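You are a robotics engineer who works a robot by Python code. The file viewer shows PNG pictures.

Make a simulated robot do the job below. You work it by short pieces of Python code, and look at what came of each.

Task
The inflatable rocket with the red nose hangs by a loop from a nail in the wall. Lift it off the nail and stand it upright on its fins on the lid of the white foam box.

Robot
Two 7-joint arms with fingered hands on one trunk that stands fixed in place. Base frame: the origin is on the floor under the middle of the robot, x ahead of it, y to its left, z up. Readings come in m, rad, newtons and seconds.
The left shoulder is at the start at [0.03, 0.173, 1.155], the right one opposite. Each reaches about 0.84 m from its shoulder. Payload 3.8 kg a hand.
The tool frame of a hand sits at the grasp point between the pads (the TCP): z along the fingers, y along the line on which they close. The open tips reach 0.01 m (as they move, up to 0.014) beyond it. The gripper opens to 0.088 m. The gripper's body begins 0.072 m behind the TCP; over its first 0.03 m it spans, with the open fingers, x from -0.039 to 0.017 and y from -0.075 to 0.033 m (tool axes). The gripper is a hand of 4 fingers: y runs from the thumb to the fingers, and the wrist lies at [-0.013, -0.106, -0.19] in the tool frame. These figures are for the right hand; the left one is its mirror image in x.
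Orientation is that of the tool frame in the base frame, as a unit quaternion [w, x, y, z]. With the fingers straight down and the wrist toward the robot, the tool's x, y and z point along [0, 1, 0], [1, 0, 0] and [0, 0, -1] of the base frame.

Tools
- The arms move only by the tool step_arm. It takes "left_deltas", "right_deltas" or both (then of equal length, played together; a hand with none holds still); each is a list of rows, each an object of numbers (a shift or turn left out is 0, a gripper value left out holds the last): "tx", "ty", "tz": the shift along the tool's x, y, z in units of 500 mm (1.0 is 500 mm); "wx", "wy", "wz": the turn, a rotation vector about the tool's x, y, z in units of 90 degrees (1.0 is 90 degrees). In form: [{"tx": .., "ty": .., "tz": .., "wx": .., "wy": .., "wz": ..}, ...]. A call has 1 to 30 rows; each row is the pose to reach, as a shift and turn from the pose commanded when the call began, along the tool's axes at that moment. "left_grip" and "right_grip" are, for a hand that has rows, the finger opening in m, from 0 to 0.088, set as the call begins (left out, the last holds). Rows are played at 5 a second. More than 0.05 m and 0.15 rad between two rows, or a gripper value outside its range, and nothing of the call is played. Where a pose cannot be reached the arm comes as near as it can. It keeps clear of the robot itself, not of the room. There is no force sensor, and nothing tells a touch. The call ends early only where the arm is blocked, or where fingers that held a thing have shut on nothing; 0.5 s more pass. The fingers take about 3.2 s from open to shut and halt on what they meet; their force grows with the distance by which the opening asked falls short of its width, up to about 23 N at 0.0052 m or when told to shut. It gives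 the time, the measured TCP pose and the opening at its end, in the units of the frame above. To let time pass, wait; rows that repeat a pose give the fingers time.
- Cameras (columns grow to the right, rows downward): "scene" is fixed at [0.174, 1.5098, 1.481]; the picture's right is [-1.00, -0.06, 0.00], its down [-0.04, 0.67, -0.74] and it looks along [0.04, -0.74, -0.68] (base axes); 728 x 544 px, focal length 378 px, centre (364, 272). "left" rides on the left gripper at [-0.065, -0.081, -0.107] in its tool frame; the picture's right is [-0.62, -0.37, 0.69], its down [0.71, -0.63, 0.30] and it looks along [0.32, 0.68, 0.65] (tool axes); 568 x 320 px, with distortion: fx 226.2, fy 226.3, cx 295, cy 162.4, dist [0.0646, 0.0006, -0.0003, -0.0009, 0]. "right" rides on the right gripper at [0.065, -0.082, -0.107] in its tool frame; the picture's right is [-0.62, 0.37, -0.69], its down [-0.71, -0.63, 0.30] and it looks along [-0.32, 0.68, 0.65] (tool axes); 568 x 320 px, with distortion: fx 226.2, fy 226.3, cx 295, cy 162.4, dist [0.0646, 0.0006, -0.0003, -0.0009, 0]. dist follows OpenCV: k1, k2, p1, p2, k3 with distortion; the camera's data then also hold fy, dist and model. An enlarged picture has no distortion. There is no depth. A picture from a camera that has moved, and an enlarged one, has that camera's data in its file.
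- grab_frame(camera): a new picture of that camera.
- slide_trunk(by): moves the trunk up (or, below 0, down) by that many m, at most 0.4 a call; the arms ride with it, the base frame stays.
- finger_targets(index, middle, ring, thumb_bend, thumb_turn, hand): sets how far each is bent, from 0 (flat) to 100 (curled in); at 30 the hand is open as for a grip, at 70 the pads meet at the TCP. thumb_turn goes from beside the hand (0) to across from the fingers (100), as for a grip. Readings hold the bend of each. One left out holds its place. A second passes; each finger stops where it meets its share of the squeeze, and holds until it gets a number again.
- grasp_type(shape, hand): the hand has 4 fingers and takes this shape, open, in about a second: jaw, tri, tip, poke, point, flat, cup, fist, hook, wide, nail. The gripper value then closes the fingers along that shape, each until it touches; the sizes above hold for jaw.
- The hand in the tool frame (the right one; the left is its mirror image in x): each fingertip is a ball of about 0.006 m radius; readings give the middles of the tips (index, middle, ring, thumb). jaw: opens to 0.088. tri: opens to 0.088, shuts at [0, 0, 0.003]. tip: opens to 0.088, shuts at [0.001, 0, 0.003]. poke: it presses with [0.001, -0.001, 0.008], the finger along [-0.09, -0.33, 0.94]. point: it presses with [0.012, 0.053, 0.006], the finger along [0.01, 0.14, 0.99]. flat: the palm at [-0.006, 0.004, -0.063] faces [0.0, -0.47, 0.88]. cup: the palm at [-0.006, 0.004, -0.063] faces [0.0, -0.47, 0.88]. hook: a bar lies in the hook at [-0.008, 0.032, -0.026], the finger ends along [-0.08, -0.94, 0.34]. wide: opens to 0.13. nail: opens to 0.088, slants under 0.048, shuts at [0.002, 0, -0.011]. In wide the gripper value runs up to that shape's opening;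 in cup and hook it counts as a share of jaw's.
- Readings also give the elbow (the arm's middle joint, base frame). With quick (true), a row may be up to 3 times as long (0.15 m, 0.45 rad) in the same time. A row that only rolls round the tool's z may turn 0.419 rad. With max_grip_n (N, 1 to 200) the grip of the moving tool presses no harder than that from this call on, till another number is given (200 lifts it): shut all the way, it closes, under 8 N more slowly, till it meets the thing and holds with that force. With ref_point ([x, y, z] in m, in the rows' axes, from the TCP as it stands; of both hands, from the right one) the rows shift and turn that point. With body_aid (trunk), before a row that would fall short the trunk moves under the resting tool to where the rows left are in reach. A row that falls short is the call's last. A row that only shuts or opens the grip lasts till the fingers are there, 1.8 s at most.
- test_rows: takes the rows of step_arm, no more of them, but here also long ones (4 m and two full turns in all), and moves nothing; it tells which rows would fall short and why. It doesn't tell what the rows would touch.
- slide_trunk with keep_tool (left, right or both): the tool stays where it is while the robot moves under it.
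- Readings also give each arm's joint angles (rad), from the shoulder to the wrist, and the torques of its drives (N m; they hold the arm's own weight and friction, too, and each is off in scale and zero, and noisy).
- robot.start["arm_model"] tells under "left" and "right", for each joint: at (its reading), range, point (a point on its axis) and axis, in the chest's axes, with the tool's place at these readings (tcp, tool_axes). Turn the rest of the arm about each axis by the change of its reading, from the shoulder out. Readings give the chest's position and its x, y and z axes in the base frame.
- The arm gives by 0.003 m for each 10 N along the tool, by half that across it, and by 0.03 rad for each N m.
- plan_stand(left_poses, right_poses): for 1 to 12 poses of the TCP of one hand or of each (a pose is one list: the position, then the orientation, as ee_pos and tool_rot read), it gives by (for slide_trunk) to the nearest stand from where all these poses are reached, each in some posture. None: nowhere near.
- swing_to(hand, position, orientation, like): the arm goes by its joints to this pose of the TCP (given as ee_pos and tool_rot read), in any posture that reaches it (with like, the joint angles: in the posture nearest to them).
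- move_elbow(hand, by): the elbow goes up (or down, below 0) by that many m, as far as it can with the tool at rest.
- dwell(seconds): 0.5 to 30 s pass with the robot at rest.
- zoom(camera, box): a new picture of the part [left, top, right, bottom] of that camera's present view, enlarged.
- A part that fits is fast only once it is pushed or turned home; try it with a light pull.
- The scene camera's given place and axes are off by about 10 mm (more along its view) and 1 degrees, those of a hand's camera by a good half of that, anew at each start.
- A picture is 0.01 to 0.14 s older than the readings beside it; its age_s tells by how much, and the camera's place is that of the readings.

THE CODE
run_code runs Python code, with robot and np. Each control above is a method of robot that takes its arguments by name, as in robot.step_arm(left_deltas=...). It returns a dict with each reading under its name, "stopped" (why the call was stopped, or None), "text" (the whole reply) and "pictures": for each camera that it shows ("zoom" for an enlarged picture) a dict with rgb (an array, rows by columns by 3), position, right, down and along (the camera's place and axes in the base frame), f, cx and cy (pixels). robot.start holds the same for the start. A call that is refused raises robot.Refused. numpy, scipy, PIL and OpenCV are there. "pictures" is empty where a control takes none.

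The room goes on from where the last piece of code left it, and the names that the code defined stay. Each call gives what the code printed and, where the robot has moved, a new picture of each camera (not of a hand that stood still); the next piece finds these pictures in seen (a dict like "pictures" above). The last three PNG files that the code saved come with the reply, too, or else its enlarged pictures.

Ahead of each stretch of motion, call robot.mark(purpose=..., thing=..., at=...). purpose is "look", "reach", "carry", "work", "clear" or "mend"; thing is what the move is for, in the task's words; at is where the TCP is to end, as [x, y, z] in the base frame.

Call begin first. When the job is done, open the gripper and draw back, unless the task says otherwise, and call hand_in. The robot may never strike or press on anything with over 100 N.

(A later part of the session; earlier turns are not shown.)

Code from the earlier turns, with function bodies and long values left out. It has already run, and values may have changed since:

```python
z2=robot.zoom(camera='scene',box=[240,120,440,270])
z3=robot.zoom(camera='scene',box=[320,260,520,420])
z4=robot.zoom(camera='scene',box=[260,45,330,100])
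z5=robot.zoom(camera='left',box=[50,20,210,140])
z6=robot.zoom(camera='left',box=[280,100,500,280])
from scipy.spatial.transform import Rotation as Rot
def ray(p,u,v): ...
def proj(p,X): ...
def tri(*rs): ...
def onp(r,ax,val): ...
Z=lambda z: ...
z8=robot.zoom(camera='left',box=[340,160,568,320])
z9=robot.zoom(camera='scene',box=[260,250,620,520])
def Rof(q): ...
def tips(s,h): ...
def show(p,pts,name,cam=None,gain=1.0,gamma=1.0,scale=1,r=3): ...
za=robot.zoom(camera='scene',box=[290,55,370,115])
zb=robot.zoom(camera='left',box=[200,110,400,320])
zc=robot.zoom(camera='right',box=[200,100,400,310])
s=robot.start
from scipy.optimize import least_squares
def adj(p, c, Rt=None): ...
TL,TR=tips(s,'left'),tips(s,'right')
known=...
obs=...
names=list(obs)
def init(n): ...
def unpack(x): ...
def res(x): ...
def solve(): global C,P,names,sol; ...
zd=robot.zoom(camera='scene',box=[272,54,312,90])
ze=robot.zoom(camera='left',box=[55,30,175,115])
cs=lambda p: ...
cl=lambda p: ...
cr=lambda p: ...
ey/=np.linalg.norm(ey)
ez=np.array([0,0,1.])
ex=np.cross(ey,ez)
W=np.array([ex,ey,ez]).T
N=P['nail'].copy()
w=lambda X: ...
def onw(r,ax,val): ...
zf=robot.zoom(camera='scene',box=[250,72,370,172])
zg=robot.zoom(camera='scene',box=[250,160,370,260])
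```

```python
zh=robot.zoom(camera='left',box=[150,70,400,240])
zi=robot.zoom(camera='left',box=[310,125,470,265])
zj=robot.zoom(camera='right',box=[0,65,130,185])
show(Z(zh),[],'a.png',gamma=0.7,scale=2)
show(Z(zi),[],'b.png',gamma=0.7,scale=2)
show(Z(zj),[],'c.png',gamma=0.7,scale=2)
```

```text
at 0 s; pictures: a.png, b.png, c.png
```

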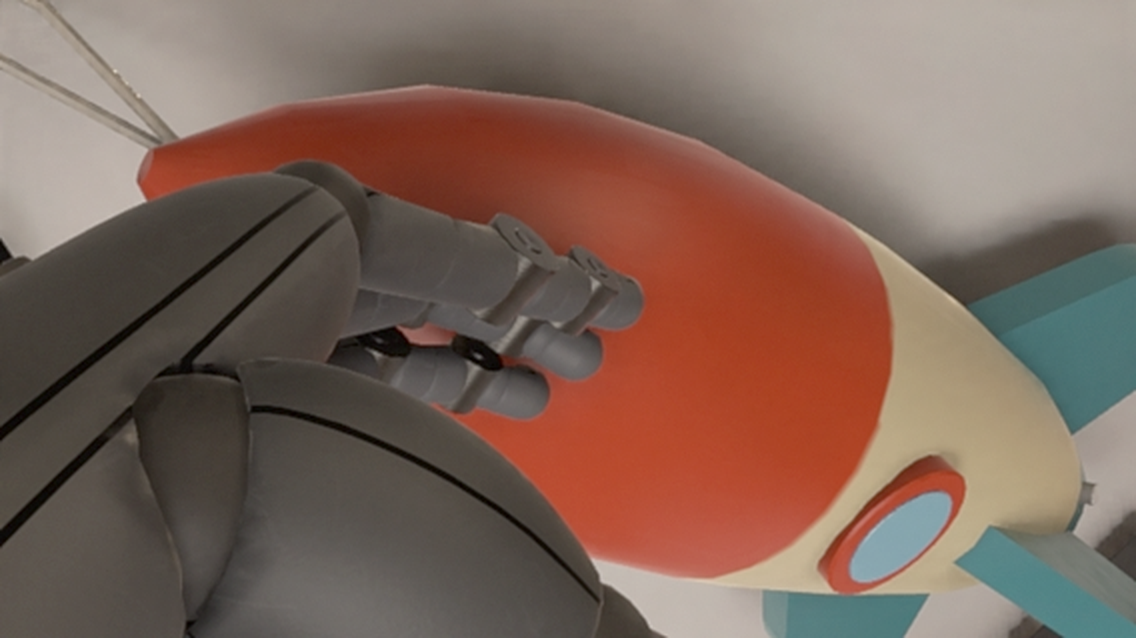

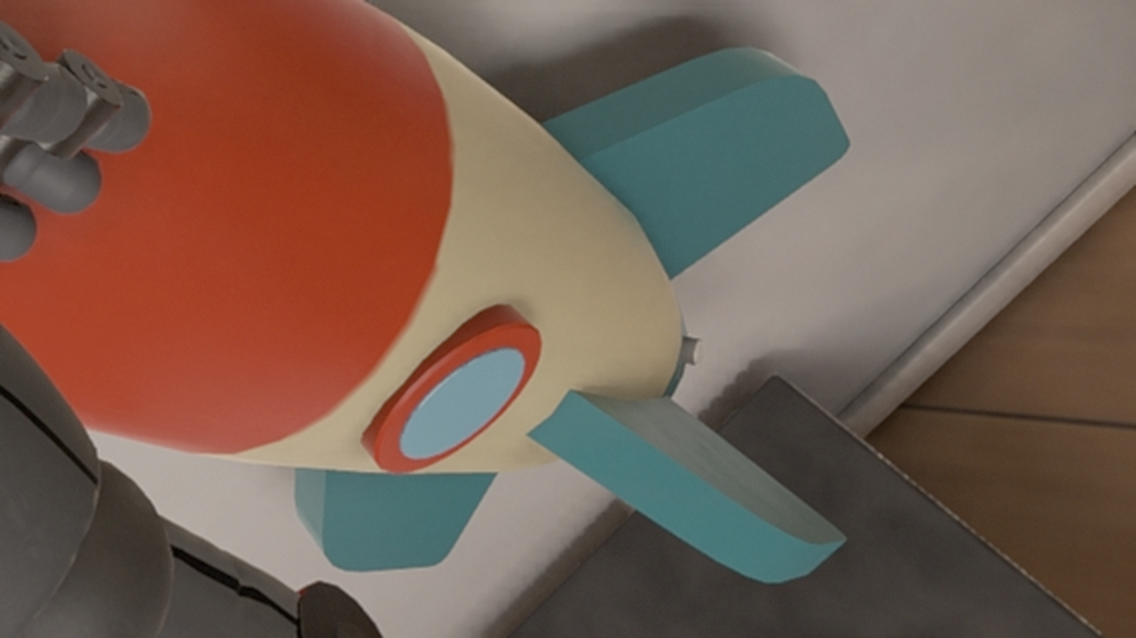

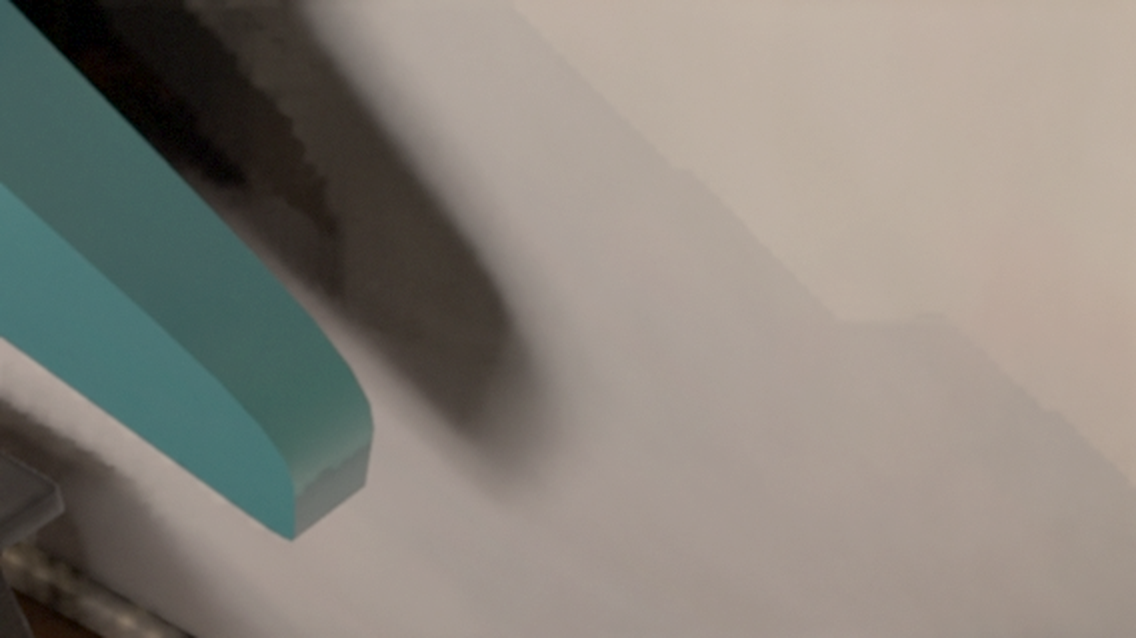

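```python
obs['mfin']=[('l',Z(zi),(425,72),1.5),('r',Z(zj),(146.5,270),2)]
obs['ffin']=[('s',Z(zg),(527,381),4),('l',Z(zi),(410,278),4)]
obs['yfin']=[('s',Z(zg),(345.5,508),2),('l',Z(zi),(219,282.5),3)]
obs['ffintop']=[('s',Z(zg),(447,116),3),('l',Z(zi),(264,216.5),1.5)]
obs['t1']=[('s',Z(z9),(100,46),1),('l',Z(zi),(388,187.5),1.5)]
solve()
ey=P['t4']-P['t1'];ey[2]=0;ey/=np.linalg.norm(ey);ex=np.cross(ey,ez);W=np.array([ex,ey,ez]).T;N=P['nail'].copy()
for n in ('mfin','ffin','yfin','ffintop','nose','win'): print(n,w(P[n]))
sL=[(575,187),(512,300),(470,435),(450,580),(446,720),(448,835),(462,1080)]
sR=[(742,188),(812,303),(857,440),(888,585),(899,720),(906,835)]
sL2=[(478,250),(503,420),(545,590),(575,688)];sR2=[(893,240),(877,430),(843,590),(812,695)]
lU=[(155,148),(285,104),(425,85),(575,101),(700,140),(860,229),(965,305),(1040,378)]
lD=[(595,558),(700,578),(760,589),(860,594),(940,592)]
rs={'sL':[ray(cs(Z(zf)),u/2,v/2) for u,v in sL]+[ray(cs(Z(zg)),u/2,v/2) for u,v in sL2],
'sR':[ray(cs(Z(zf)),u/2,v/2) for u,v in sR]+[ray(cs(Z(zg)),u/2,v/2) for u,v in sR2],
'lU':[ray(cl(Z(zh)),u/2,v/2) for u,v in lU],'lD':[ray(cl(Z(zh)),u/2,v/2) for u,v in lD]}
hs=np.array([0,.024,.056,.095,.14,.22,.32,.40,.50])
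def rframe(a,b): return W@Rot.from_rotvec([a,b,0]).as_matrix()
def sil(x,r):
    B=rframe(x[0],x[1]);o,d=r
    t0=(P['nose']-o)@d
    t=np.linspace(t0-.1,t0+.6,1400)
    Q=(o+t[:,None]*d-P['nose'])@B
    h=-Q[:,2];rr=np.hypot(Q[:,0],Q[:,1]/x[2])-np.interp(h,hs,x[3:])+np.maximum(0,-h)+np.maximum(0,h-.52)
    return rr.min()
f=lambda x:np.array([sil(x,r) for k in rs for r in rs[k]])
fit=least_squares(f,np.r_[0,-.06,1,.005,.022,.04,.053,.061,.066,.064,.058,.04],x_scale=.01)
print(fit.x.round(4),np.degrees(fit.x[:2]));print((f(fit.x)*1000).round(1))
B0=rframe(*fit.x[:2])
for n in ('mfin','ffin','yfin','ffintop','win','kink','kink2','ltop','loopbase','nail'): print(n,((P[n]-P['nose'])@B0).round(4))
```

```text
cost 11.270388559373174
s [-0.0032 -0.0006 -0.0127 -0.0377 -0.013  -0.0223] [0.0087 0.0068 0.012  0.005  0.006  0.0062]
l [-0.0052  0.0021  0.0081 -0.0028 -0.0007  0.0009] [0.0012 0.0013 0.0017 0.0071 0.0061 0.0083]
r [-0.0005  0.0057  0.0026 -0.0032 -0.0041 -0.0034] [0.0017 0.0017 0.003  0.0089 0.0092 0.0073]
nail [0.4831 0.4042 1.1712] [0.0019 0.0016 0.0014]
nose [0.4399 0.4009 1.1209] [0.0015 0.0013 0.0011]
loopbase [0.4534 0.4014 1.1148] [0.0031 0.003  0.0021]
kink [0.4838 0.396  1.1444] [0.0019 0.0014 0.0012]
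ltop [0.4909 0.3975 1.1747] [0.002  0.0016 0.0015]
ffin [0.3581 0.3942 0.5914] [0.003 0.005 0.007]
ffintop [0.3985 0.4051 0.8067] [0.0017 0.0024 0.0035]
win [0.3885 0.3943 0.8781] [0.0022 0.0023 0.004 ]
yfin [0.4554 0.5486 0.6017] [0.003  0.0049 0.0061]
t1 [0.5065 0.3727 0.3258] [0.0041 0.0063 0.0104]
t2 [-0.3247  0.2813  0.3258] [0.009  0.0095 0.0104]
t3 [-0.4135  1.0891  0.3257] [0.0122 0.0102 0.0104]
t4 [0.4177 1.1805 0.3257] [0.0072 0.0092 0.0104]
b1 [0.3083 0.5621 0.4255] [0.0034 0.0074 0.01  ]
b2 [-0.1155  0.5154  0.4255] [0.0064 0.0084 0.01  ]
b3 [-0.1608  0.9257  0.4255] [0.0084 0.0086 0.01  ]
b4 [0.2631 0.9724 0.4255] [0.0057 0.0079 0.01  ]
kink2 [0.4823 0.4124 1.144 ] [0.002  0.0028 0.0015]
mfin [0.4809 0.2523 0.6099] [0.0065 0.0035 0.0175]
mfin [-0.0187 -0.1508 -0.5613]
ffin [-0.1253  0.0037 -0.5797]
yfin [-0.0118  0.1465 -0.5695]
ffintop [-0.084   0.0101 -0.3645]
nose [-0.0433  0.0014 -0.0502]
win [-0.0951  0.0005 -0.293 ]
[-0.0094 -0.0794  1.1009  0.0042  0.0244  0.043   0.0554  0.0629  0.0672
  0.0654  0.0602  0.0405] [-0.53912667 -4.54829475]
[-0.3 -0.4  0.2  0.1  0.1 -0.2  0.6 -0.6 -0.9  0.4  0.5 -0.3  0.1 -0.6
  0.3  0.2  0.9 -0.4  0.   0.8 -1.1 -0.   0.5  0.4  0.1  0.3 -0.3  0.6
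 -0.4 -0.9 -1.   0.3  0.2  0.6]
mfin [-0.0161 -0.1474 -0.5128]
ffin [-0.1238  0.0072 -0.5213]
yfin [-0.0097  0.15   -0.5187]
ffintop [-0.0655  0.0116 -0.3099]
win [-0.0709  0.0013 -0.2379]
kink [ 0.0449 -0.0098  0.0199]
kink2 [0.0451 0.0066 0.0196]
ltop [ 0.0544 -0.0094  0.0496]
loopbase [ 0.0129 -0.0009 -0.0072]
nail [ 0.0471 -0.0019  0.0466]
at 0 s; pictures: none, as the robot has not moved
```

```python
zk=robot.zoom(camera='scene',box=[255,440,385,544])
zl=robot.zoom(camera='left',box=[400,100,568,320])
zm=robot.zoom(camera='right',box=[0,150,240,320])
show(Z(zk),[],'a.png',gamma=0.6,scale=2)
show(Z(zl),[],'b.png',gamma=0.7,scale=2)
show(Z(zm),[],'c.png',gamma=0.7,scale=2)
```

```text
at 0 s; pictures: a.png, b.png, c.png
```

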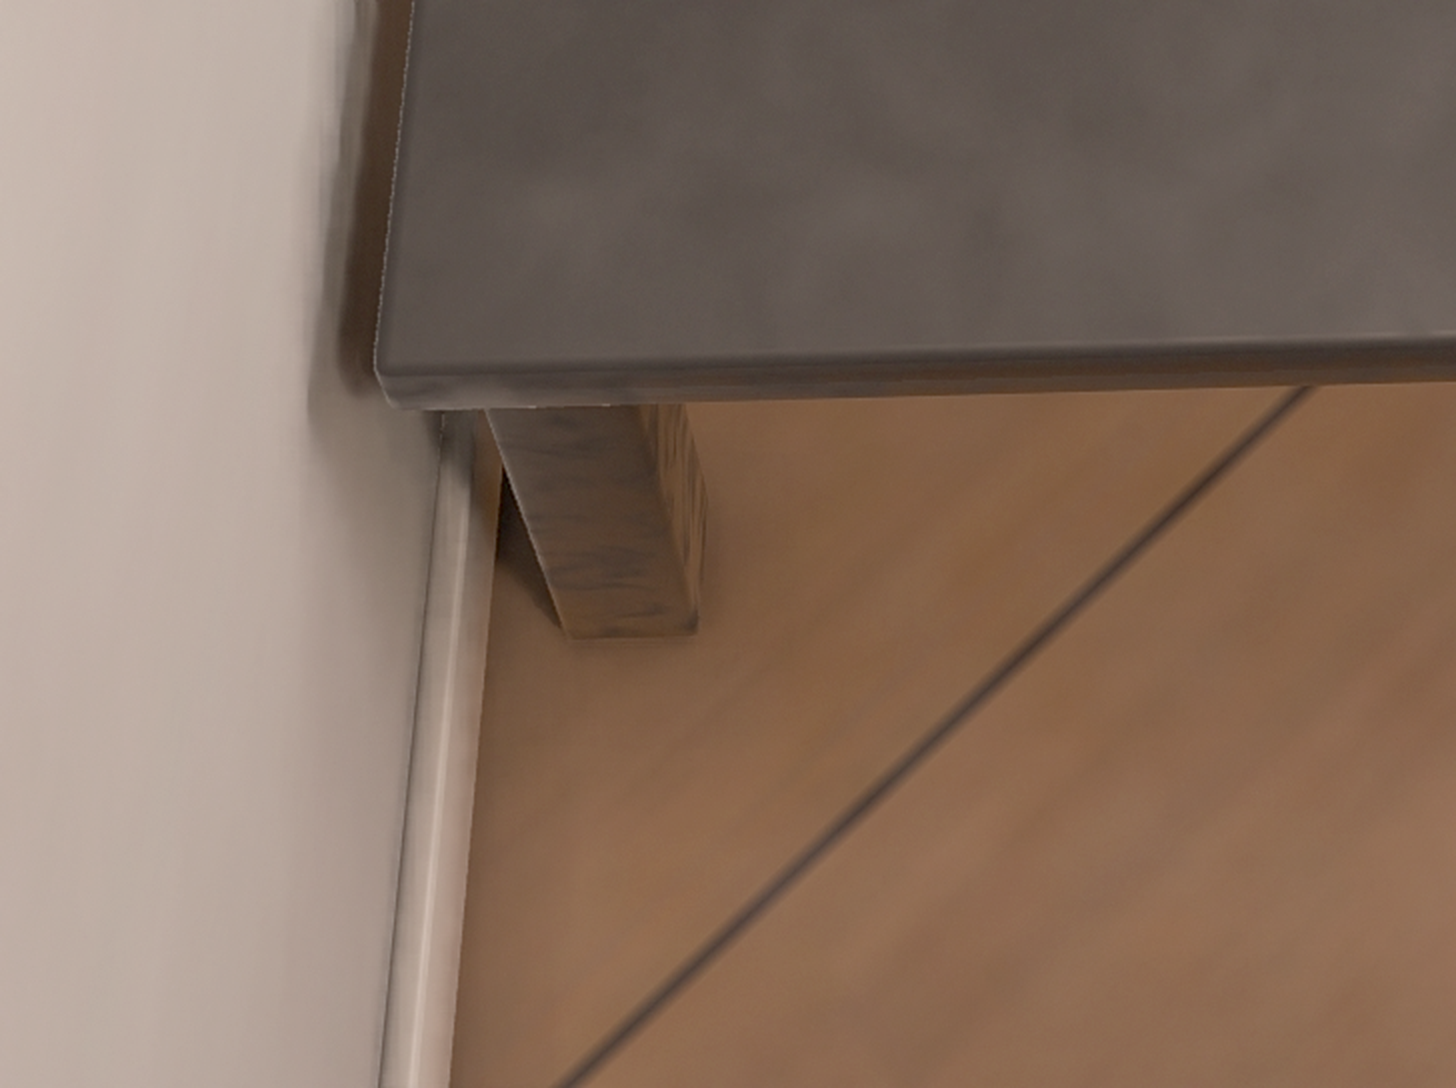

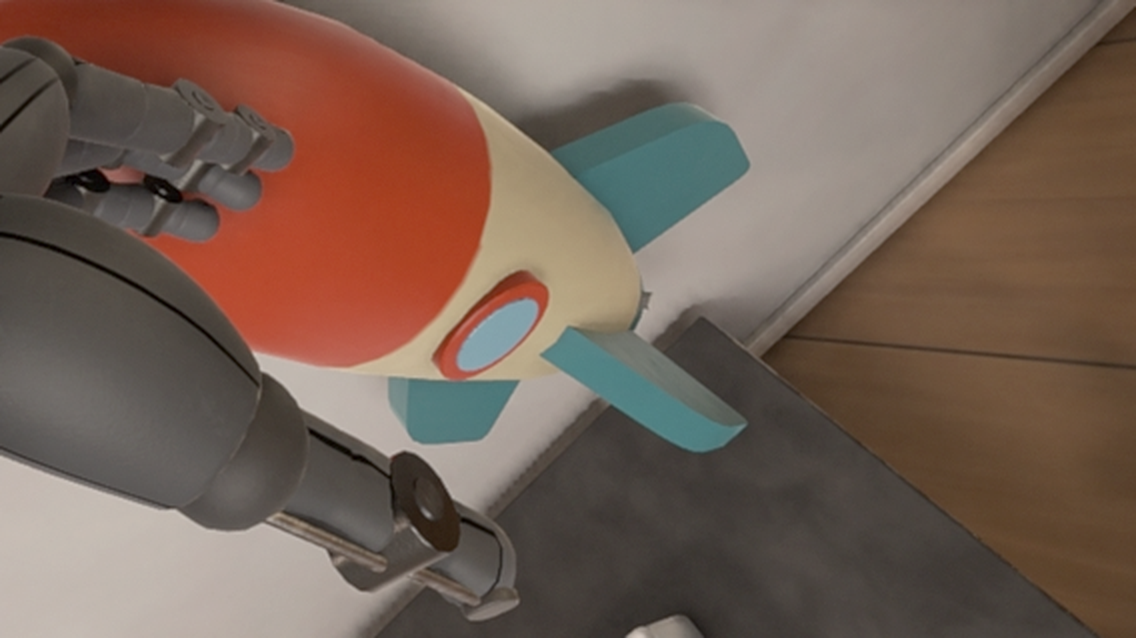

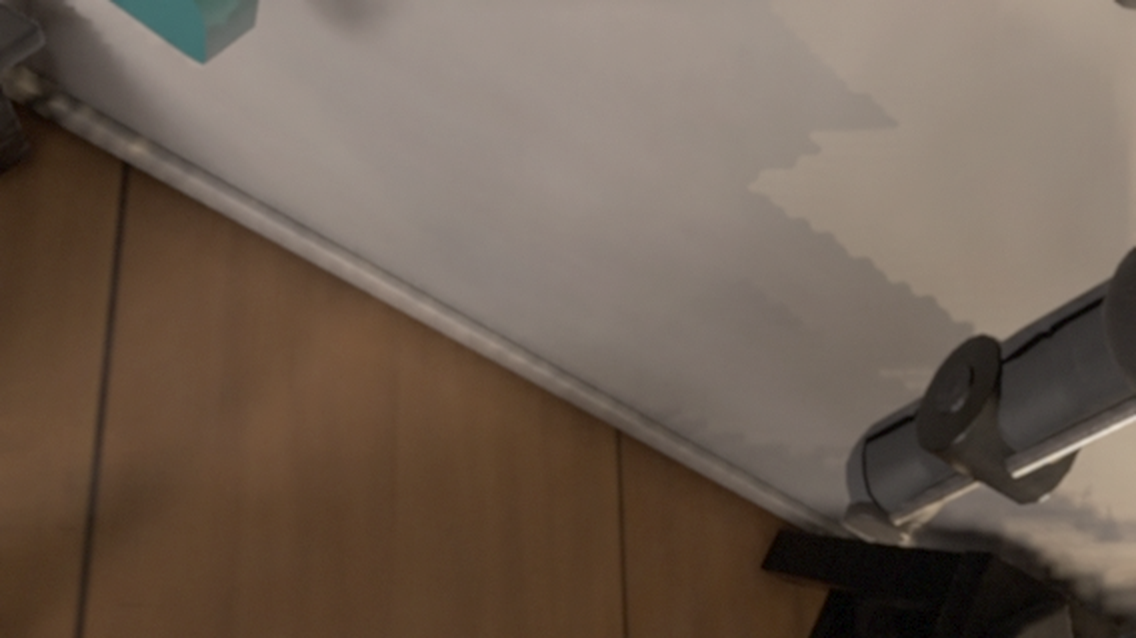

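```python
obs['f1']=[('l',Z(zl),(392.5,168),1),('r',Z(zm),(63,81.5),1)]
obs['f2']=[('l',Z(zl),(550,21.5),1.5),('r',Z(zm),(309.5,215),1)]
obs['f3']=[('s',Z(zk),(225,543),2)]
obs['f4']=[('s',Z(zg),(408,543),2)]
obs['f5']=[('s',Z(zg),(413,492),3),('l',Z(zl),(392.5,168),1.5)]
obs['g1']=[('l',Z(zl),(567,184),1)]
obs['g2']=[('r',Z(zm),(40,318),1)]
obs['g3']=[('s',Z(zg),(727,327),2)]
obs['te1']=[('l',Z(zl),(563,318),1)]
obs['te2']=[('l',Z(zl),(187,318),2)]
obs['leg']=[('s',Z(zk),(284,319),2)]
res0=res
def init(n):
    o=obs[n]
    if len(o)>1: return tri(*[ray(p,*uv) for _,p,uv,_ in o])[0]
    return onp(ray(o[0][1],*o[0][2]),2,0.33 if n[0]=='t' else 0.43 if n[0]=='b' else 0)
c2=lambda a,b:(a[0]*b[1]-a[1]*b[0])/np.linalg.norm(a[:2])
def res(x):
    C,P=unpack(x);r=list(res0(x))
    for n in ('f1','f2','f3','f4','f5','g1','g2','g3','leg'): r.append(P[n][2]/.0005)
    for n in ('f1','f4'): r.append(c2(P['f3']-P['f2'],P[n]-P['f2'])/.001)
    for n in ('g1','g2'): r.append(c2(P['g3']-P['f1'],P[n]-P['f1'])/.001)
    for n,m in (('te1','t2'),('te2','t4')): r+= [(P[n][2]-P['t1'][2])/.0005,c2(P[m]-P['t1'],P[n]-P['t1'])/.001]
    r.append(c2(P['f3']-P['f2'],P['t4']-P['t1'])/.002)
    return np.array(r)
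solve();print(res(sol.x).round(1))
ey=P['t4']-P['t1'];ey[2]=0;ey/=np.linalg.norm(ey);ex=np.cross(ey,ez);W=np.array([ex,ey,ez]).T;N=P['nail'].copy()
print('wall yaw',np.degrees(np.arctan2(ex[1],ex[0])))
for n in names: print(n,w(P[n]))
print('nail base',onw(ray(cl(Z(ze)),397/2,124/2),1,0))
rs={'sL':[ray(cs(Z(zf)),u/2,v/2) for u,v in sL]+[ray(cs(Z(zg)),u/2,v/2) for u,v in sL2],
'sR':[ray(cs(Z(zf)),u/2,v/2) for u,v in sR]+[ray(cs(Z(zg)),u/2,v/2) for u,v in sR2],
'lU':[ray(cl(Z(zh)),u/2,v/2) for u,v in lU],'lD':[ray(cl(Z(zh)),u/2,v/2) for u,v in lD]}
fit=least_squares(f,fit.x,x_scale=.01)
print(fit.x.round(4),np.degrees(fit.x[:2]));print((f(fit.x)*1000).round(1))
B0=rframe(*fit.x[:2])
for n in ('mfin','ffin','yfin','ffintop','win','kink','kink2','ltop','loopbase','nail'): print(n,((P[n]-P['nose'])@B0).round(4))
```

```text
cost 343.2759545921107
s [ 0.0245 -0.0005 -0.4346 -0.1395 -0.0081 -0.039 ] [0.0132 0.0099 0.0255 0.0063 0.0069 0.008 ]
l [-0.0043 -0.0003 -0.0418  0.0011  0.0042 -0.0642] [0.0019 0.0018 0.0067 0.0068 0.0076 0.0127]
r [-0.0099  0.0039  0.0052 -0.0218  0.0513 -0.0564] [0.0021 0.0016 0.0029 0.0084 0.0111 0.0116]
nail [0.5274 0.4347 1.2094] [0.0052 0.0033 0.0049]
nose [0.4726 0.4248 1.1402] [0.0047 0.0028 0.0042]
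loopbase [0.49   0.4267 1.1316] [0.0059 0.0045 0.0048]
kink [0.5292 0.4217 1.1731] [0.0052 0.0031 0.0045]
ltop [0.5374 0.4259 1.2148] [0.0053 0.0034 0.0049]
ffin [0.3743 0.3845 0.3559] [0.0078 0.0109 0.0123]
ffintop [0.4272 0.4114 0.6895] [0.0046 0.0054 0.0063]
win [0.4111 0.3997 0.7941] [0.005  0.0047 0.0067]
yfin [0.5014 0.6033 0.3924] [0.0061 0.0102 0.0099]
t1 [ 0.6136  0.3133 -0.1181] [0.0084 0.0146 0.0186]
t2 [-0.701   0.1543 -0.1182] [0.0199 0.0213 0.0186]
t3 [-0.8427  1.3248 -0.118 ] [0.0229 0.025  0.0186]
t4 [ 0.4721  1.4838 -0.1181] [0.0133 0.0208 0.0186]
b1 [0.2983 0.6111 0.1064] [0.0073 0.0146 0.016 ]
b2 [-0.3294  0.5307  0.1064] [0.0138 0.0177 0.016 ]
b3 [-0.402   1.0964  0.1064] [0.016  0.0199 0.016 ]
b4 [0.2258 1.1768 0.1064] [0.0105 0.0176 0.016 ]
kink2 [0.527  0.4431 1.1734] [0.0052 0.0044 0.0048]
mfin [0.478  0.2152 0.6212] [0.0047 0.0059 0.0092]
f1 [ 5.262e-01  2.672e-01 -1.000e-04] [0.0076 0.0134 0.0005]
f2 [ 0.5832 -0.2293  0.    ] [0.0093 0.0148 0.0005]
f3 [0.369  1.7345 0.    ] [0.0143 0.024  0.0005]
f4 [ 0.5251  0.3016 -0.    ] [0.0075 0.0168 0.0005]
f5 [5.235e-01 2.636e-01 1.000e-04] [0.0081 0.0142 0.0005]
g1 [ 0.3036  0.0402 -0.    ] [0.0079 0.0144 0.0005]
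g2 [ 0.2706  0.0057 -0.    ] [0.0085 0.014  0.0005]
g3 [ 1.819e-01 -8.550e-02  1.000e-04] [0.0098 0.0147 0.0005]
te1 [ 0.107   0.2515 -0.1181] [0.0085 0.0165 0.0186]
te2 [ 0.5053  1.2095 -0.1181] [0.0108 0.024  0.0186]
leg [ 0.3567  1.5915 -0.    ] [0.0132 0.0229 0.0005]
[  2.4  -0.1 -21.7  -8.   -0.5  -2.2  -0.9  -0.1  -5.2   0.1   0.4  -6.4
  -2.    0.8   0.6  -2.2   5.1  -5.6  -7.6  -8.2   8.6  -5.9   4.2  -3.3
  -0.5   3.8   1.    1.1   3.7  -0.1  -8.   -8.9   1.3  -0.5  -0.8  -1.1
  -1.5   0.3   0.6   0.4   0.1   1.3  -0.2  -0.3   0.4   1.3  -1.2  -2.5
  -0.2  -0.7   0.3   0.5  -0.2  -2.2   0.4   0.6  -0.   -1.2   0.2   0.3
  -2.2  -0.3   1.    2.   -2.4  -0.6   0.5   0.8  -1.3  -0.5   0.3   0.4
  -0.5  -0.2   0.7   1.3  -7.1  -1.6  13.7   0.4  16.7  -0.1  -1.9   0.4
  -0.1   0.1  -1.1  -0.    0.1   0.1   3.3  -0.4  -2.   -0.3   0.8   0.6
   0.    0.1  -0.2  -0.3  -4.   -0.3  -0.1   2.5  -0.7  -4.5   0.1  -2.4
   0.2   3.2   0.1   1.5   2.2   0.1  -0.4  -0.    0.4   8.8   0.8  -3.
   0.2  -2.5   0.3   0.    1.3   4.6  -0.7   0.9   0.2   0.2  -0.   -0.
  -0.1   0.2  -0.   -0.3  -0.   -0.1  -0.1   0.1   0.   -0.3   0.1   0.1
  -0.2   0.1   0.1  -0.    0.2  -0.1  -0.    0.3  -0.    2.8   0.2  -0.7
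  -0.3   0.    0.5   0.   -0.    6.9]
wall yaw 6.896483391205107
nail [0. 0. 0.]
nose [-0.0555 -0.0033 -0.0692]
loopbase [-0.038  -0.0035 -0.0779]
kink [ 0.0003 -0.0131 -0.0363]
ltop [ 0.0089 -0.0099  0.0053]
ffin [-0.158  -0.0315 -0.8535]
ffintop [-0.1022 -0.0111 -0.5199]
win [-0.1197 -0.0208 -0.4153]
yfin [-0.0055  0.1705 -0.8171]
t1 [ 0.0711 -0.1309 -1.3276]
t2 [-1.2532 -0.1309 -1.3276]
t3 [-1.2533  1.0481 -1.3275]
t4 [ 0.0711  1.0481 -1.3276]
b1 [-0.2063  0.2026 -1.103 ]
b2 [-0.839   0.1981 -1.1031]
b3 [-0.8432  0.7685 -1.103 ]
b4 [-0.2103  0.7729 -1.103 ]
kink2 [ 0.0007  0.0084 -0.036 ]
mfin [-0.0754 -0.212  -0.5882]
f1 [-0.0212 -0.1662 -1.2095]
f2 [-0.0243 -0.6659 -1.2094]
f3 [-1.2000e-03  1.3094e+00 -1.2094e+00]
f4 [-0.0182 -0.1319 -1.2095]
f5 [-0.0244 -0.1695 -1.2094]
g1 [-0.2695 -0.3648 -1.2095]
g2 [-0.3065 -0.3951 -1.2094]
g3 [-0.4054 -0.475  -1.2093]
te1 [-0.4393 -0.1314 -1.3276]
te2 [ 0.0711  0.7718 -1.3276]
leg [-0.0305  1.1689 -1.2094]
nail base [0.0535 0.     0.0004]
[ 0.0339 -0.0884  1.9756  0.0023  0.0234  0.0333  0.0606  0.0629  0.0823
 -0.2676  0.0667  0.0826] [ 1.94028595 -5.06279346]
[  4.2   4.    5.6   6.9  -1.8   4.7  19.3   5.  -11.6  -1.6  19.6   2.6
   1.6   7.7  10.1   5.7  18.7  17.5   6.9  19.   37.1   0.   -5.2  -1.9
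 -16.  -13.8 -10.    1.5 -11.2 -22.7 -16.9 -29.9 -40.2 -13.8]
mfin [-0.0653 -0.2261 -0.5079]
ffin [-0.1712 -0.0546 -0.7708]
yfin [-0.0164  0.1483 -0.7548]
ffintop [-0.0863 -0.023  -0.4443]
win [-0.0944 -0.0291 -0.3383]
kink [ 0.0585 -0.0088  0.0281]
kink2 [0.0589 0.0127 0.0277]
ltop [ 0.0707 -0.0042  0.0688]
loopbase [ 0.0167 -0.0005 -0.0101]
nail [0.0614 0.0056 0.0639]
at 0 s; pictures: none, as the robot has not moved
```

```python
Cold={'s':np.array([-0.0032,-0.0006,-0.0127,-0.0377,-0.013,-0.0223]),'l':np.array([-0.0052,0.0021,0.0081,-0.0028,-0.0007,0.0009]),'r':np.array([-0.0005,0.0057,0.0026,-0.0032,-0.0041,-0.0034])}
for n in ('f1','f2','f3','f4','f5','g1','g2','g3','leg','te1','te2','t1'):
    for k,p,uv,_ in obs[n]: print(n,k,onp(ray(adj(p,Cold[k]),*uv),2,0.326 if n[0]=='t' else 0))
print(onp(ray(adj(Z(zj),Cold['r']),29,244),2,.326))
```

```text
f1 l [0.5167 0.3397 0.    ]
f1 r [0.5153 0.3454 0.    ]
f2 l [ 0.5652 -0.1494  0.    ]
f2 r [ 0.5683 -0.1421  0.    ]
f3 s [0.4154 1.2872 0.    ]
f4 s [ 0.5668 -0.0597  0.    ]
f5 s [ 0.5754 -0.1414  0.    ]
f5 l [0.5167 0.3397 0.    ]
g1 l [0.2992 0.1262 0.    ]
g2 r [0.2585 0.086  0.    ]
g3 s [ 0.2512 -0.4715  0.    ]
leg s [0.4029 1.1632 0.    ]
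te1 l [0.168  0.3259 0.326 ]
te2 l [0.4509 0.9451 0.326 ]
t1 s [0.5068 0.3721 0.326 ]
t1 l [0.5064 0.3727 0.326 ]
[0.5049 0.375  0.326 ]
at 0 s; pictures: none, as the robot has not moved
```

```python
obs['f2'].append(('s',Z(zg),(413,492),3));del obs['f5']
obs['t1'].append(('r',Z(zj),(29,244),2))
def res(x):
    C,P=unpack(x);r=list(res0(x))
    for n in ('f1','f2','f3','f4','g1','g2','g3','leg'): r.append(P[n][2]/.0005)
    for n in ('f1','f4'): r.append(c2(P['f3']-P['f2'],P[n]-P['f2'])/.001)
    r.append(c2(P['g2']-P['f1'],P['g1']-P['f1'])/.001)
    r.append(c2(P['g2']-P['f1'],P['g3']-P['f2'])/.001)
    for n,m in (('te1','t2'),('te2','t4')): r+= [(P[n][2]-P['t1'][2])/.0005,c2(P[m]-P['t1'],P[n]-P['t1'])/.001]
    r.append(c2(P['f3']-P['f2'],P['t4']-P['t1'])/.002)
    return np.array(r)
solve();print(np.abs(res(sol.x)).max())
def refit():
    global ex,ey,W,N,rs,fit,B0
    ey=P['t4']-P['t1'];ey[2]=0;ey/=np.linalg.norm(ey);ex=np.cross(ey,ez);W=np.array([ex,ey,ez]).T;N=P['nail'].copy()
    print('wall yaw',np.degrees(np.arctan2(ex[1],ex[0])))
    for n in ('nose','loopbase','kink','kink2','ltop','mfin','ffin','yfin','win','f1'): print(n,w(P[n]))
    print('nail base',onw(ray(cl(Z(ze)),397/2,124/2),1,0))
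    rs={'sL':[ray(cs(Z(zf)),u/2,v/2) for u,v in sL]+[ray(cs(Z(zg)),u/2,v/2) for u,v in sL2],
    'sR':[ray(cs(Z(zf)),u/2,v/2) for u,v in sR]+[ray(cs(Z(zg)),u/2,v/2) for u,v in sR2],
    'lU':[ray(cl(Z(zh)),u/2,v/2) for u,v in lU],'lD':[ray(cl(Z(zh)),u/2,v/2) for u,v in lD]}
    fit=least_squares(f,np.r_[0,-.06,1,.005,.022,.04,.053,.061,.066,.064,.058,.04],x_scale=.01)
    print(fit.x.round(4),np.degrees(fit.x[:2]));print((f(fit.x)*1000).round(1))
    B0=rframe(*fit.x[:2])
    for n in ('mfin','ffin','yfin','ffintop','win','kink','kink2','ltop','loopbase','nail'): print(n,((P[n]-P['nose'])@B0).round(4))
refit()
ring=lambda h,B=None,o=None:[(P['nose'] if o is None else o)+(B0 if B is None else B)@np.array([np.interp(h,hs,fit.x[3:])*np.cos(a),fit.x[2]*np.interp(h,hs,fit.x[3:])*np.sin(a),-h]) for a in np.linspace(0,2*np.pi,37)]
pts=sum([ring(h) for h in (.024,.056,.095,.19)],[])
show(cl(Z(zh)),pts,'a.png',gamma=.7,scale=2,r=2);show(cs(Z(zf)),pts,'b.png',gamma=.7,scale=2,r=2)
```

```text
cost 23.926380930175533
s [-0.0089 -0.0061 -0.005  -0.0392 -0.0084 -0.0229] [0.0062 0.0065 0.0087 0.0036 0.0045 0.0047]
l [-0.005   0.002   0.0091 -0.005  -0.0021  0.0009] [0.001  0.0011 0.0014 0.0054 0.0047 0.0053]
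r [-0.0009  0.0052  0.0037 -0.0058 -0.0014 -0.004 ] [0.0012 0.0011 0.0027 0.0054 0.0053 0.0048]
nail [0.4823 0.4041 1.1704] [0.0016 0.0011 0.0012]
nose [0.4394 0.4007 1.1205] [0.0013 0.0011 0.001 ]
loopbase [0.4527 0.4013 1.1144] [0.003  0.0029 0.0021]
kink [0.483  0.396  1.1437] [0.0017 0.0011 0.0011]
ltop [0.49   0.3975 1.1739] [0.0018 0.0012 0.0013]
ffin [0.3569 0.3947 0.5956] [0.0028 0.0041 0.0049]
ffintop [0.3975 0.4051 0.809 ] [0.0016 0.0019 0.0025]
win [0.3878 0.3943 0.8799] [0.0022 0.0021 0.0036]
yfin [0.4532 0.5479 0.6058] [0.0025 0.0041 0.004 ]
t1 [0.5052 0.3701 0.3294] [0.0029 0.0044 0.0042]
t2 [-0.324   0.2796  0.3294] [0.0053 0.0059 0.0042]
t3 [-0.4116  1.0837  0.3294] [0.0074 0.0079 0.0042]
t4 [0.4174 1.1742 0.3294] [0.0055 0.0071 0.0042]
b1 [0.3072 0.5612 0.4313] [0.003  0.0064 0.007 ]
b2 [-0.114   0.5154  0.4313] [0.0047 0.0071 0.007 ]
b3 [-0.1582  0.9225  0.4313] [0.006  0.0072 0.007 ]
b4 [0.263  0.9683 0.4313] [0.0045 0.0066 0.007 ]
kink2 [0.4814 0.4123 1.1434] [0.0017 0.0027 0.0014]
mfin [0.4841 0.2527 0.601 ] [0.0027 0.0028 0.0062]
f1 [ 0.5165  0.342  -0.    ] [0.004  0.0061 0.0005]
f2 [ 0.5693 -0.1464 -0.    ] [0.0046 0.0066 0.0005]
f3 [0.415  1.2796 0.    ] [0.0066 0.0081 0.0005]
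f4 [ 0.5606 -0.0633  0.    ] [0.0045 0.0071 0.0005]
g1 [ 0.3013  0.1264 -0.    ] [0.0041 0.0062 0.0005]
g2 [ 0.2593  0.0834 -0.    ] [0.0043 0.0059 0.0005]
g3 [ 0.2454 -0.4723  0.    ] [0.0063 0.0074 0.0005]
te1 [0.1673 0.3311 0.3294] [0.0033 0.0046 0.0042]
te2 [0.4431 0.9411 0.3294] [0.0045 0.0099 0.0042]
leg [0.4023 1.1559 0.    ] [0.0062 0.0078 0.0005]
2.5874500436100334
wall yaw 6.226129273773549
nose [-0.0431  0.0013 -0.0498]
loopbase [-0.0297  0.0004 -0.056 ]
kink [-0.0002 -0.0082 -0.0266]
kink2 [ 0.      0.0082 -0.027 ]
ltop [ 0.0069 -0.0074  0.0035]
mfin [-0.0146 -0.1507 -0.5694]
ffin [-0.1257  0.0042 -0.5747]
yfin [-0.0133  0.146  -0.5645]
win [-0.095   0.0005 -0.2905]
f1 [ 0.0272 -0.0654 -1.1704]
nail base [ 0.0424  0.     -0.0001]
[-0.0091 -0.0758  1.0971  0.004   0.0244  0.0429  0.0552  0.0626  0.0668
  0.0647  0.0593  0.0396] [-0.52302667 -4.34124555]
[-0.2 -0.4  0.2  0.1  0.  -0.2  0.6 -0.6 -0.7  0.3  0.4 -0.3  0.1 -0.7
  0.3  0.1  0.8 -0.4  0.2  0.6 -0.8 -0.   0.4  0.4  0.2  0.4 -0.3  0.5
 -0.5 -0.8 -0.9  0.3  0.2  0.5]
mfin [-0.011  -0.1473 -0.5215]
ffin [-0.1221  0.0077 -0.5171]
yfin [-0.0092  0.1494 -0.5141]
ffintop [-0.0646  0.0117 -0.3074]
win [-0.07    0.0013 -0.236 ]
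kink [ 0.0445 -0.0097  0.0198]
kink2 [0.0447 0.0067 0.0196]
ltop [ 0.0539 -0.0092  0.0493]
loopbase [ 0.0128 -0.0008 -0.0071]
nail [ 0.0467 -0.0017  0.0464]
at 0 s; pictures: a.png, b.png
```

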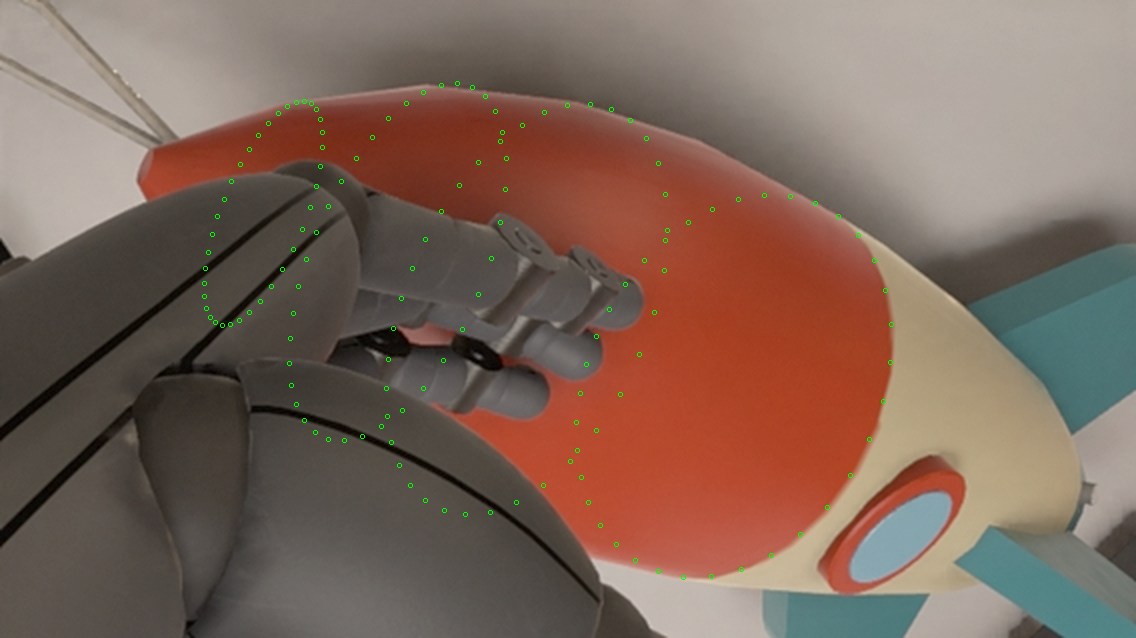

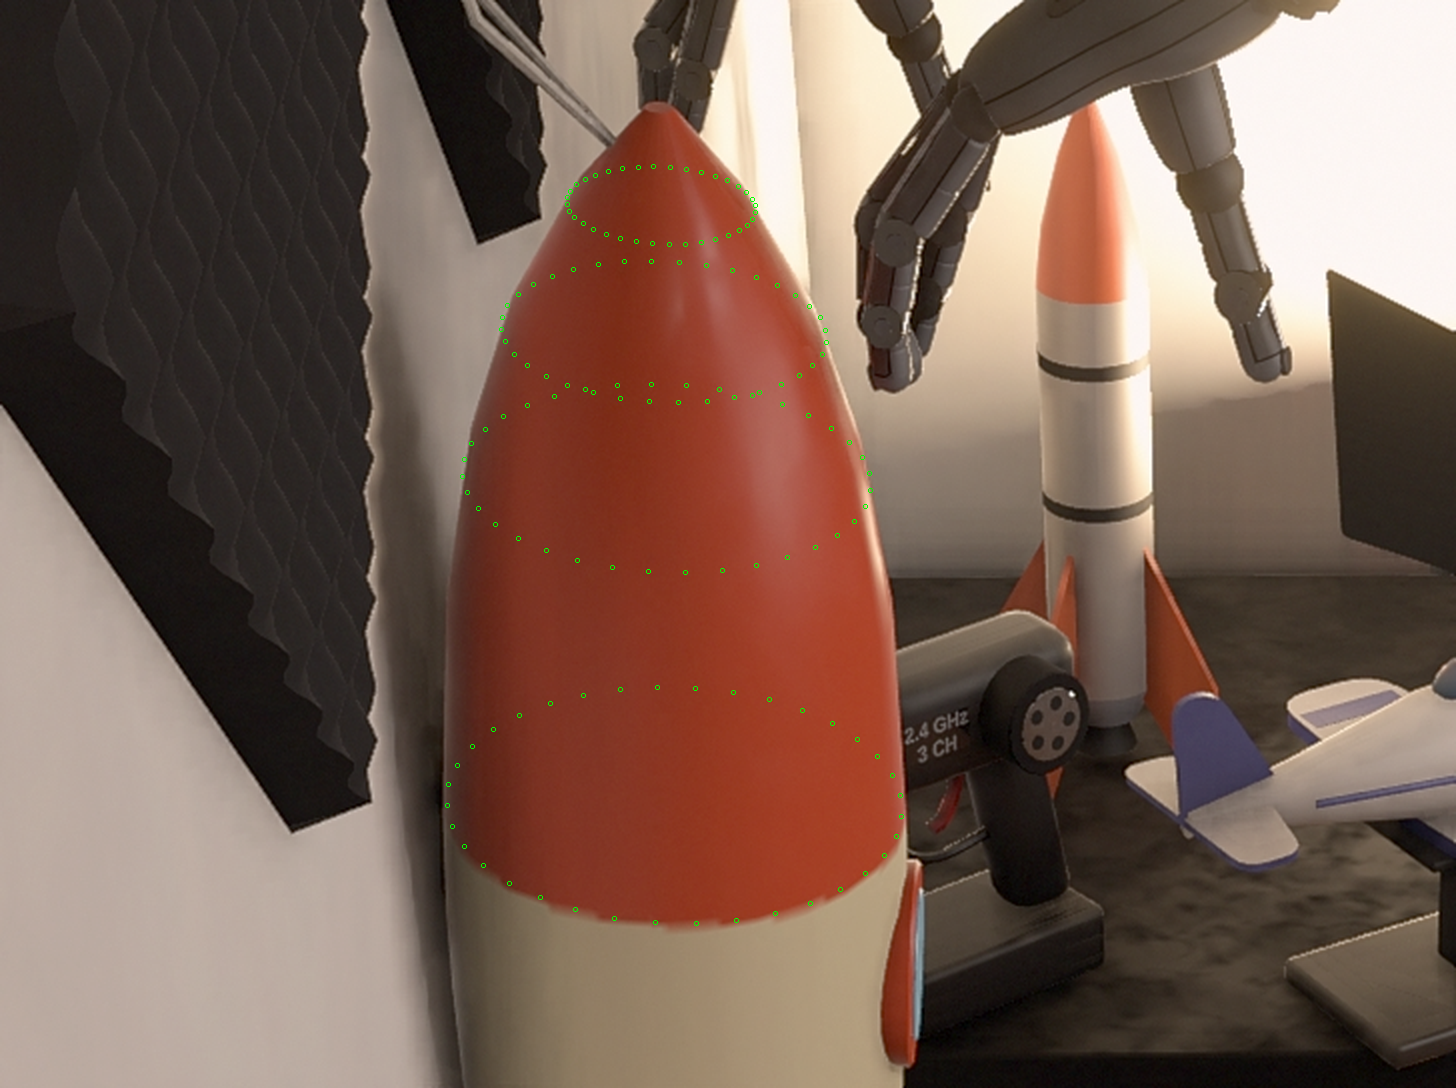

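```python
print('foam edge',onw(ray(cl(Z(z5)),48,0),0,0.0424),onw(ray(cl(Z(z5)),258,312),0,0.0424))
fe=onw(ray(cl(Z(z5)),258,312),0,0.0424)[1]
print('foam corner',onw(ray(cs(Z(zf)),145,415),1,fe),onw(ray(cs(Z(zf)),186,400),1,fe))
from scipy.spatial.transform import Slerp
def quat(R): q=Rot.from_matrix(R).as_quat();return [float(q[3]),*map(float,q[:3])]
def rows(p0,R0,poses):
    out=[]
    for p,R in poses:
        t=R0.T@(np.array(p)-p0)/.5;r=Rot.from_matrix(R0.T@R).as_rotvec()/(np.pi/2)
        out.append(dict(zip(('tx','ty','tz','wx','wy','wz'),map(float,np.r_[t,r]))))
    return out
Rz=lambda d:Rot.from_euler('z',d,degrees=True).as_matrix()
Ry=lambda d:Rot.from_euler('y',d,degrees=True).as_matrix()
Rx=lambda d:Rot.from_euler('x',d,degrees=True).as_matrix()
H0=np.array([[0,0,-1.],[0,1,0],[1,0,0]]).T
def hand(psi,beta,roll): return B0@Rz(psi)@Rx(roll)@Ry(beta)@H0
def sd(X,B=None,o=None):
    Q=(np.atleast_2d(X)-(P['nose'] if o is None else o))@(B0 if B is None else B)
    hh=np.linspace(0,.5,501);rr=np.interp(hh,hs,fit.x[3:]);rho=np.hypot(Q[:,0],Q[:,1]);k=rho/np.hypot(Q[:,0],Q[:,1]/fit.x[2])
    d=np.hypot(rho[:,None]-k[:,None]*rr,-Q[:,2:3]-hh).min(1)
    return d*np.where((rho<k*np.interp(-Q[:,2],hs,fit.x[3:]))&(Q[:,2]<0),-1,1)
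RG=hand(-36,16,6)
G=P['nose']+B0@[0,0,-.060]
print('RG',RG.round(3),G)
for nm,x,sg in (('idx',-.005,1),('mid',.009,1),('ring',.0233,1),('th',0,-1)):
    ys=np.linspace(.03,.09,601);X=np.array([G+RG@[x,sg*y,0] for y in ys]);i=np.argmin(abs(sd(X)-.006))
    print(nm,ys[i].round(4),((X[i]-P['nose'])@B0).round(4))
hp=np.array([[-.005,.049,.002],[.009,.05,.003],[.023,.05,.001],[-.01,.053,-.012],[.009,.055,-.012],[.027,.053,-.012],[-.012,.052,-.033],[.009,.054,-.033],[.031,.052,-.033],[-.012,.03,-.065],[.031,.03,-.065],[0,-.05,0],[0,-.036,-.046]])
pc=np.array(s['left_ee_pos']);Rc=Rof(s['left_tool_rot'])
PRE=G-0.075*RG[:,2]
def bez(Ps,t):
    Ps=[np.array(p,float) for p in Ps]
    while len(Ps)>1: Ps=[a*(1-t)+b*t for a,b in zip(Ps,Ps[1:])]
    return Ps[0]
def ease(n,a=.25):
    t=np.arange(1,n+1)/n;v=1/(1-a)
    return np.clip(np.where(t<a,v*t*t/(2*a),np.where(t>1-a,1-v*(1-t)**2/(2*a),v*(t-a/2))),0,1)
sl=Slerp([0,1],Rot.from_matrix([Rc,RG]))
print('turn',np.degrees(Rot.from_matrix(Rc.T@RG).magnitude()),PRE)
path1=[(bez([pc,[.315,.41,1.075],PRE],t),sl(t).as_matrix()) for t in ease(16)]
print([round(float(sd(hp@R.T+p).min()-.008),3) for p,R in [(pc,Rc)]+path1])
print([round(float(np.linalg.norm(p+R@[.013,-.106,-.19]-[.03,.173,1.155])),3) for p,R in path1])
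print(robot.test_rows(left_deltas=rows(pc,Rc,path1+[(G-.04*RG[:,2],RG),(G,RG),(G+[0,0,.02],RG),(G+[0,0,.02]-.04*ex,RG)]))['text'])
```

```text
foam edge [ 0.0424 -0.0012  0.0319] [ 0.0424  0.0759 -0.046 ]
foam corner [ 0.0666  0.0759 -0.2098] [ 0.0431  0.0759 -0.2013]
RG [[-0.116  0.484  0.867]
 [ 0.223  0.863 -0.453]
 [-0.968  0.141 -0.208]] [0.44392556 0.40069123 1.06069886]
idx 0.0496 [ 0.0298  0.0387 -0.05  ]
mid 0.0537 [ 0.0299  0.0454 -0.063 ]
ring 0.0568 [ 0.0294  0.0514 -0.0763]
th 0.0554 [-0.0324 -0.0446 -0.0658]
turn 92.4075319433533 [0.37889388 0.43463172 1.07631691]
[0.004, 0.005, 0.007, 0.01, 0.012, 0.015, 0.018, 0.02, 0.023, 0.026, 0.029, 0.031, 0.033, 0.033, 0.034, 0.034, 0.034]
[0.299, 0.299, 0.299, 0.3, 0.301, 0.302, 0.303, 0.303, 0.303, 0.302, 0.301, 0.3, 0.299, 0.298, 0.298, 0.298]
every row is in reach
left fingertips at the last pose, as now bent (base frame): [[0.43, 0.436, 1.092], [0.429, 0.439, 1.079], [0.425, 0.444, 1.066], [0.38, 0.352, 1.074]]
at 0 s; pictures: scene
```

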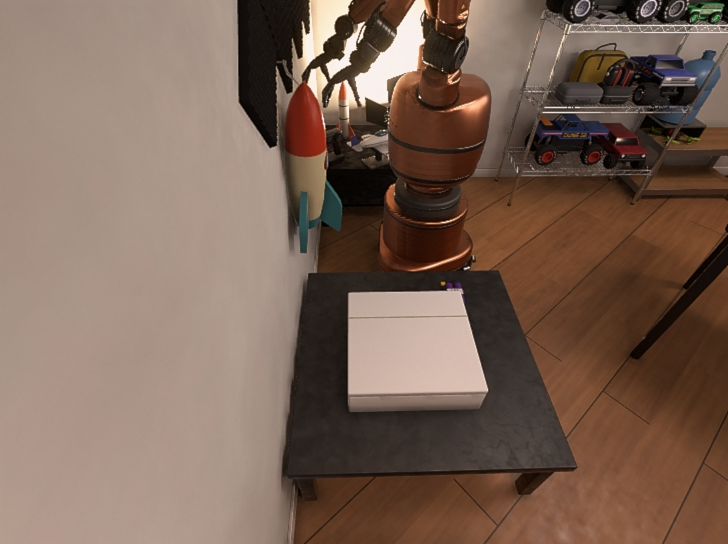

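```python
RG=hand(-36,16,4);G=P['nose']+B0@[0,0,-.062];PRE=G-0.07*RG[:,2]
LID=(P['b1']+P['b2']+P['b3']+P['b4'])/4;print('lid',LID)
print('band',w(onp(ray(cs(Z(z3)),122,198),2,LID[2]))-w(LID),w(onp(ray(cs(Z(z3)),525,190),2,LID[2]))-w(LID))
sl=Slerp([0,1],Rot.from_matrix([Rc,RG]))
path1=[(bez([pc,[.305,.40,1.075],PRE],t),sl(t).as_matrix()) for t in ease(15)]
print([round(float(sd(hp@R.T+p).min()-.008),3) for p,R in [(pc,Rc)]+path1])
for th in (50,75,90):
    Rf=Rz(th)@W@B0.T@RG;pf=LID+[0,0,.518-.062]
    p2=G+[0,0,.02]-.04*ex
    s2=Slerp([0,1],Rot.from_matrix([RG,Rf]))
    car=[(bez([p2,[.25,.45,1.08],pf+[0,0,.18],pf],t),s2(min(1,t*1.2)).as_matrix()) for t in np.linspace(.1,1,10)]
    print(th,robot.test_rows(left_deltas=rows(pc,Rc,path1+[(G,RG),(p2,RG)]+car+[(pf-.1*Rf[:,2],Rf)]))['text'])
```

```text
lid [0.07449512 0.74184806 0.43130737]
band [ 2.109e-01 -8.270e-02 -1.000e-04] [-2.126e-01 -8.550e-02 -1.000e-04]
[0.004, 0.005, 0.008, 0.012, 0.016, 0.019, 0.022, 0.024, 0.025, 0.027, 0.028, 0.028, 0.028, 0.029, 0.029, 0.029]
50 every row is in reach
left fingertips at the last pose, as now bent (base frame): [[-0.029, 0.753, 0.923], [-0.033, 0.753, 0.909], [-0.039, 0.752, 0.896], [0.002, 0.659, 0.911]]
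75 left hand would fall short: row 19, 20, 21 (row 19: joint 4 at its end (1 is at the shoulder); short by 0.058 m and 0.175 rad; another posture of the arm reaches the last pose; with body_aid the robot looks for a place from which the rows are in reach)
left fingertips at the last pose, as now bent (base frame): [[-0.025, 0.708, 0.923], [-0.028, 0.707, 0.909], [-0.033, 0.703, 0.896], [0.044, 0.637, 0.911]]
90 left hand would fall short: row 18, 19, 20, 21, 22, 23 (row 18: joint 4 at its end (1 is at the shoulder); short by 0.009 m and 0.035 rad; another posture of the arm reaches the last pose; with body_aid the robot looks for a place from which the rows are in reach)
left fingertips at the last pose, as now bent (base frame): [[-0.013, 0.684, 0.923], [-0.016, 0.682, 0.909], [-0.02, 0.677, 0.896], [0.072, 0.633, 0.911]]
at 0 s; pictures: scene
```

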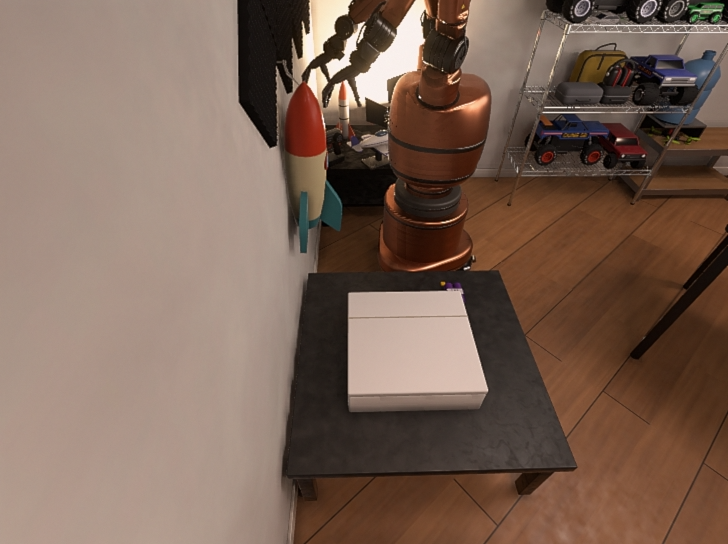

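```python
def go(poses,**kw):
    global pc,Rc,last
    last=robot.step_arm(left_deltas=rows(pc,Rc,poses),**kw)
    pc,Rc=np.array(poses[-1][0]),poses[-1][1]
    rep(last)
    return last
def rep(r):
    print('stopped',r['stopped'],'t',r['clock'],'err',(np.array(r['left_ee_pos'])-pc).round(4),Rot.from_matrix(Rof(r['left_tool_rot'])@Rc.T).as_rotvec().round(4))
    for k in ('left_gripper_width','left_bend','left_fingertips','left_joint angles','left_joint torques','left_elbow','chest position'): print(' ',k,r[k])
robot.mark(purpose='reach',thing='inflatable rocket with the red nose',at=G.tolist())
go(path1)
r1=robot.grasp_type(shape='wide',hand='left');rep(r1)
```

```text
stopped None t 3.4 err [0.0003 0.0007 0.0004] [ 0.002   0.0002 -0.0015]
  left_gripper_width 0.0875
  left_bend [30.0, 30.0, 30.0, 30.0, 97.0]
  left_fingertips [[-0.005, 0.0493, 0.0018], [0.009, 0.0499, 0.0033], [0.0233, 0.0497, 0.0009], [0.0004, -0.0505, 0.0009]]
  left_joint angles [1.143, 0.37, 0.054, 2.374, -0.974, -1.274, 1.323]
  left_joint torques [-1.87, -8.37, 1.44, -2.01, 0.03, -0.5, -0.02]
  left_elbow [0.0945, 0.3999, 1.3805]
  chest position [0.0, 0.0006, 1.1541]
stopped None t 4.3 err [0.0002 0.0005 0.0003] [ 0.0024  0.0017 -0.0018]
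  left_gripper_width 0.1275
  left_bend [14.0, 17.0, 14.0, 0.0, 100.0]
  left_fingertips [[-0.0053, 0.0703, -0.0115], [0.0086, 0.0686, -0.0101], [0.0229, 0.0695, -0.0132], [-0.0001, -0.0701, -0.0128]]
  left_joint angles [1.143, 0.37, 0.054, 2.374, -0.974, -1.274, 1.323]
  left_joint torques [-1.7, -8.7, 1.35, -1.88, 0.05, -0.56, -0.04]
  left_elbow [0.0945, 0.3999, 1.3805]
  chest position [-0.0001, 0.0006, 1.1541]
at 4 s; pictures: scene, left
```

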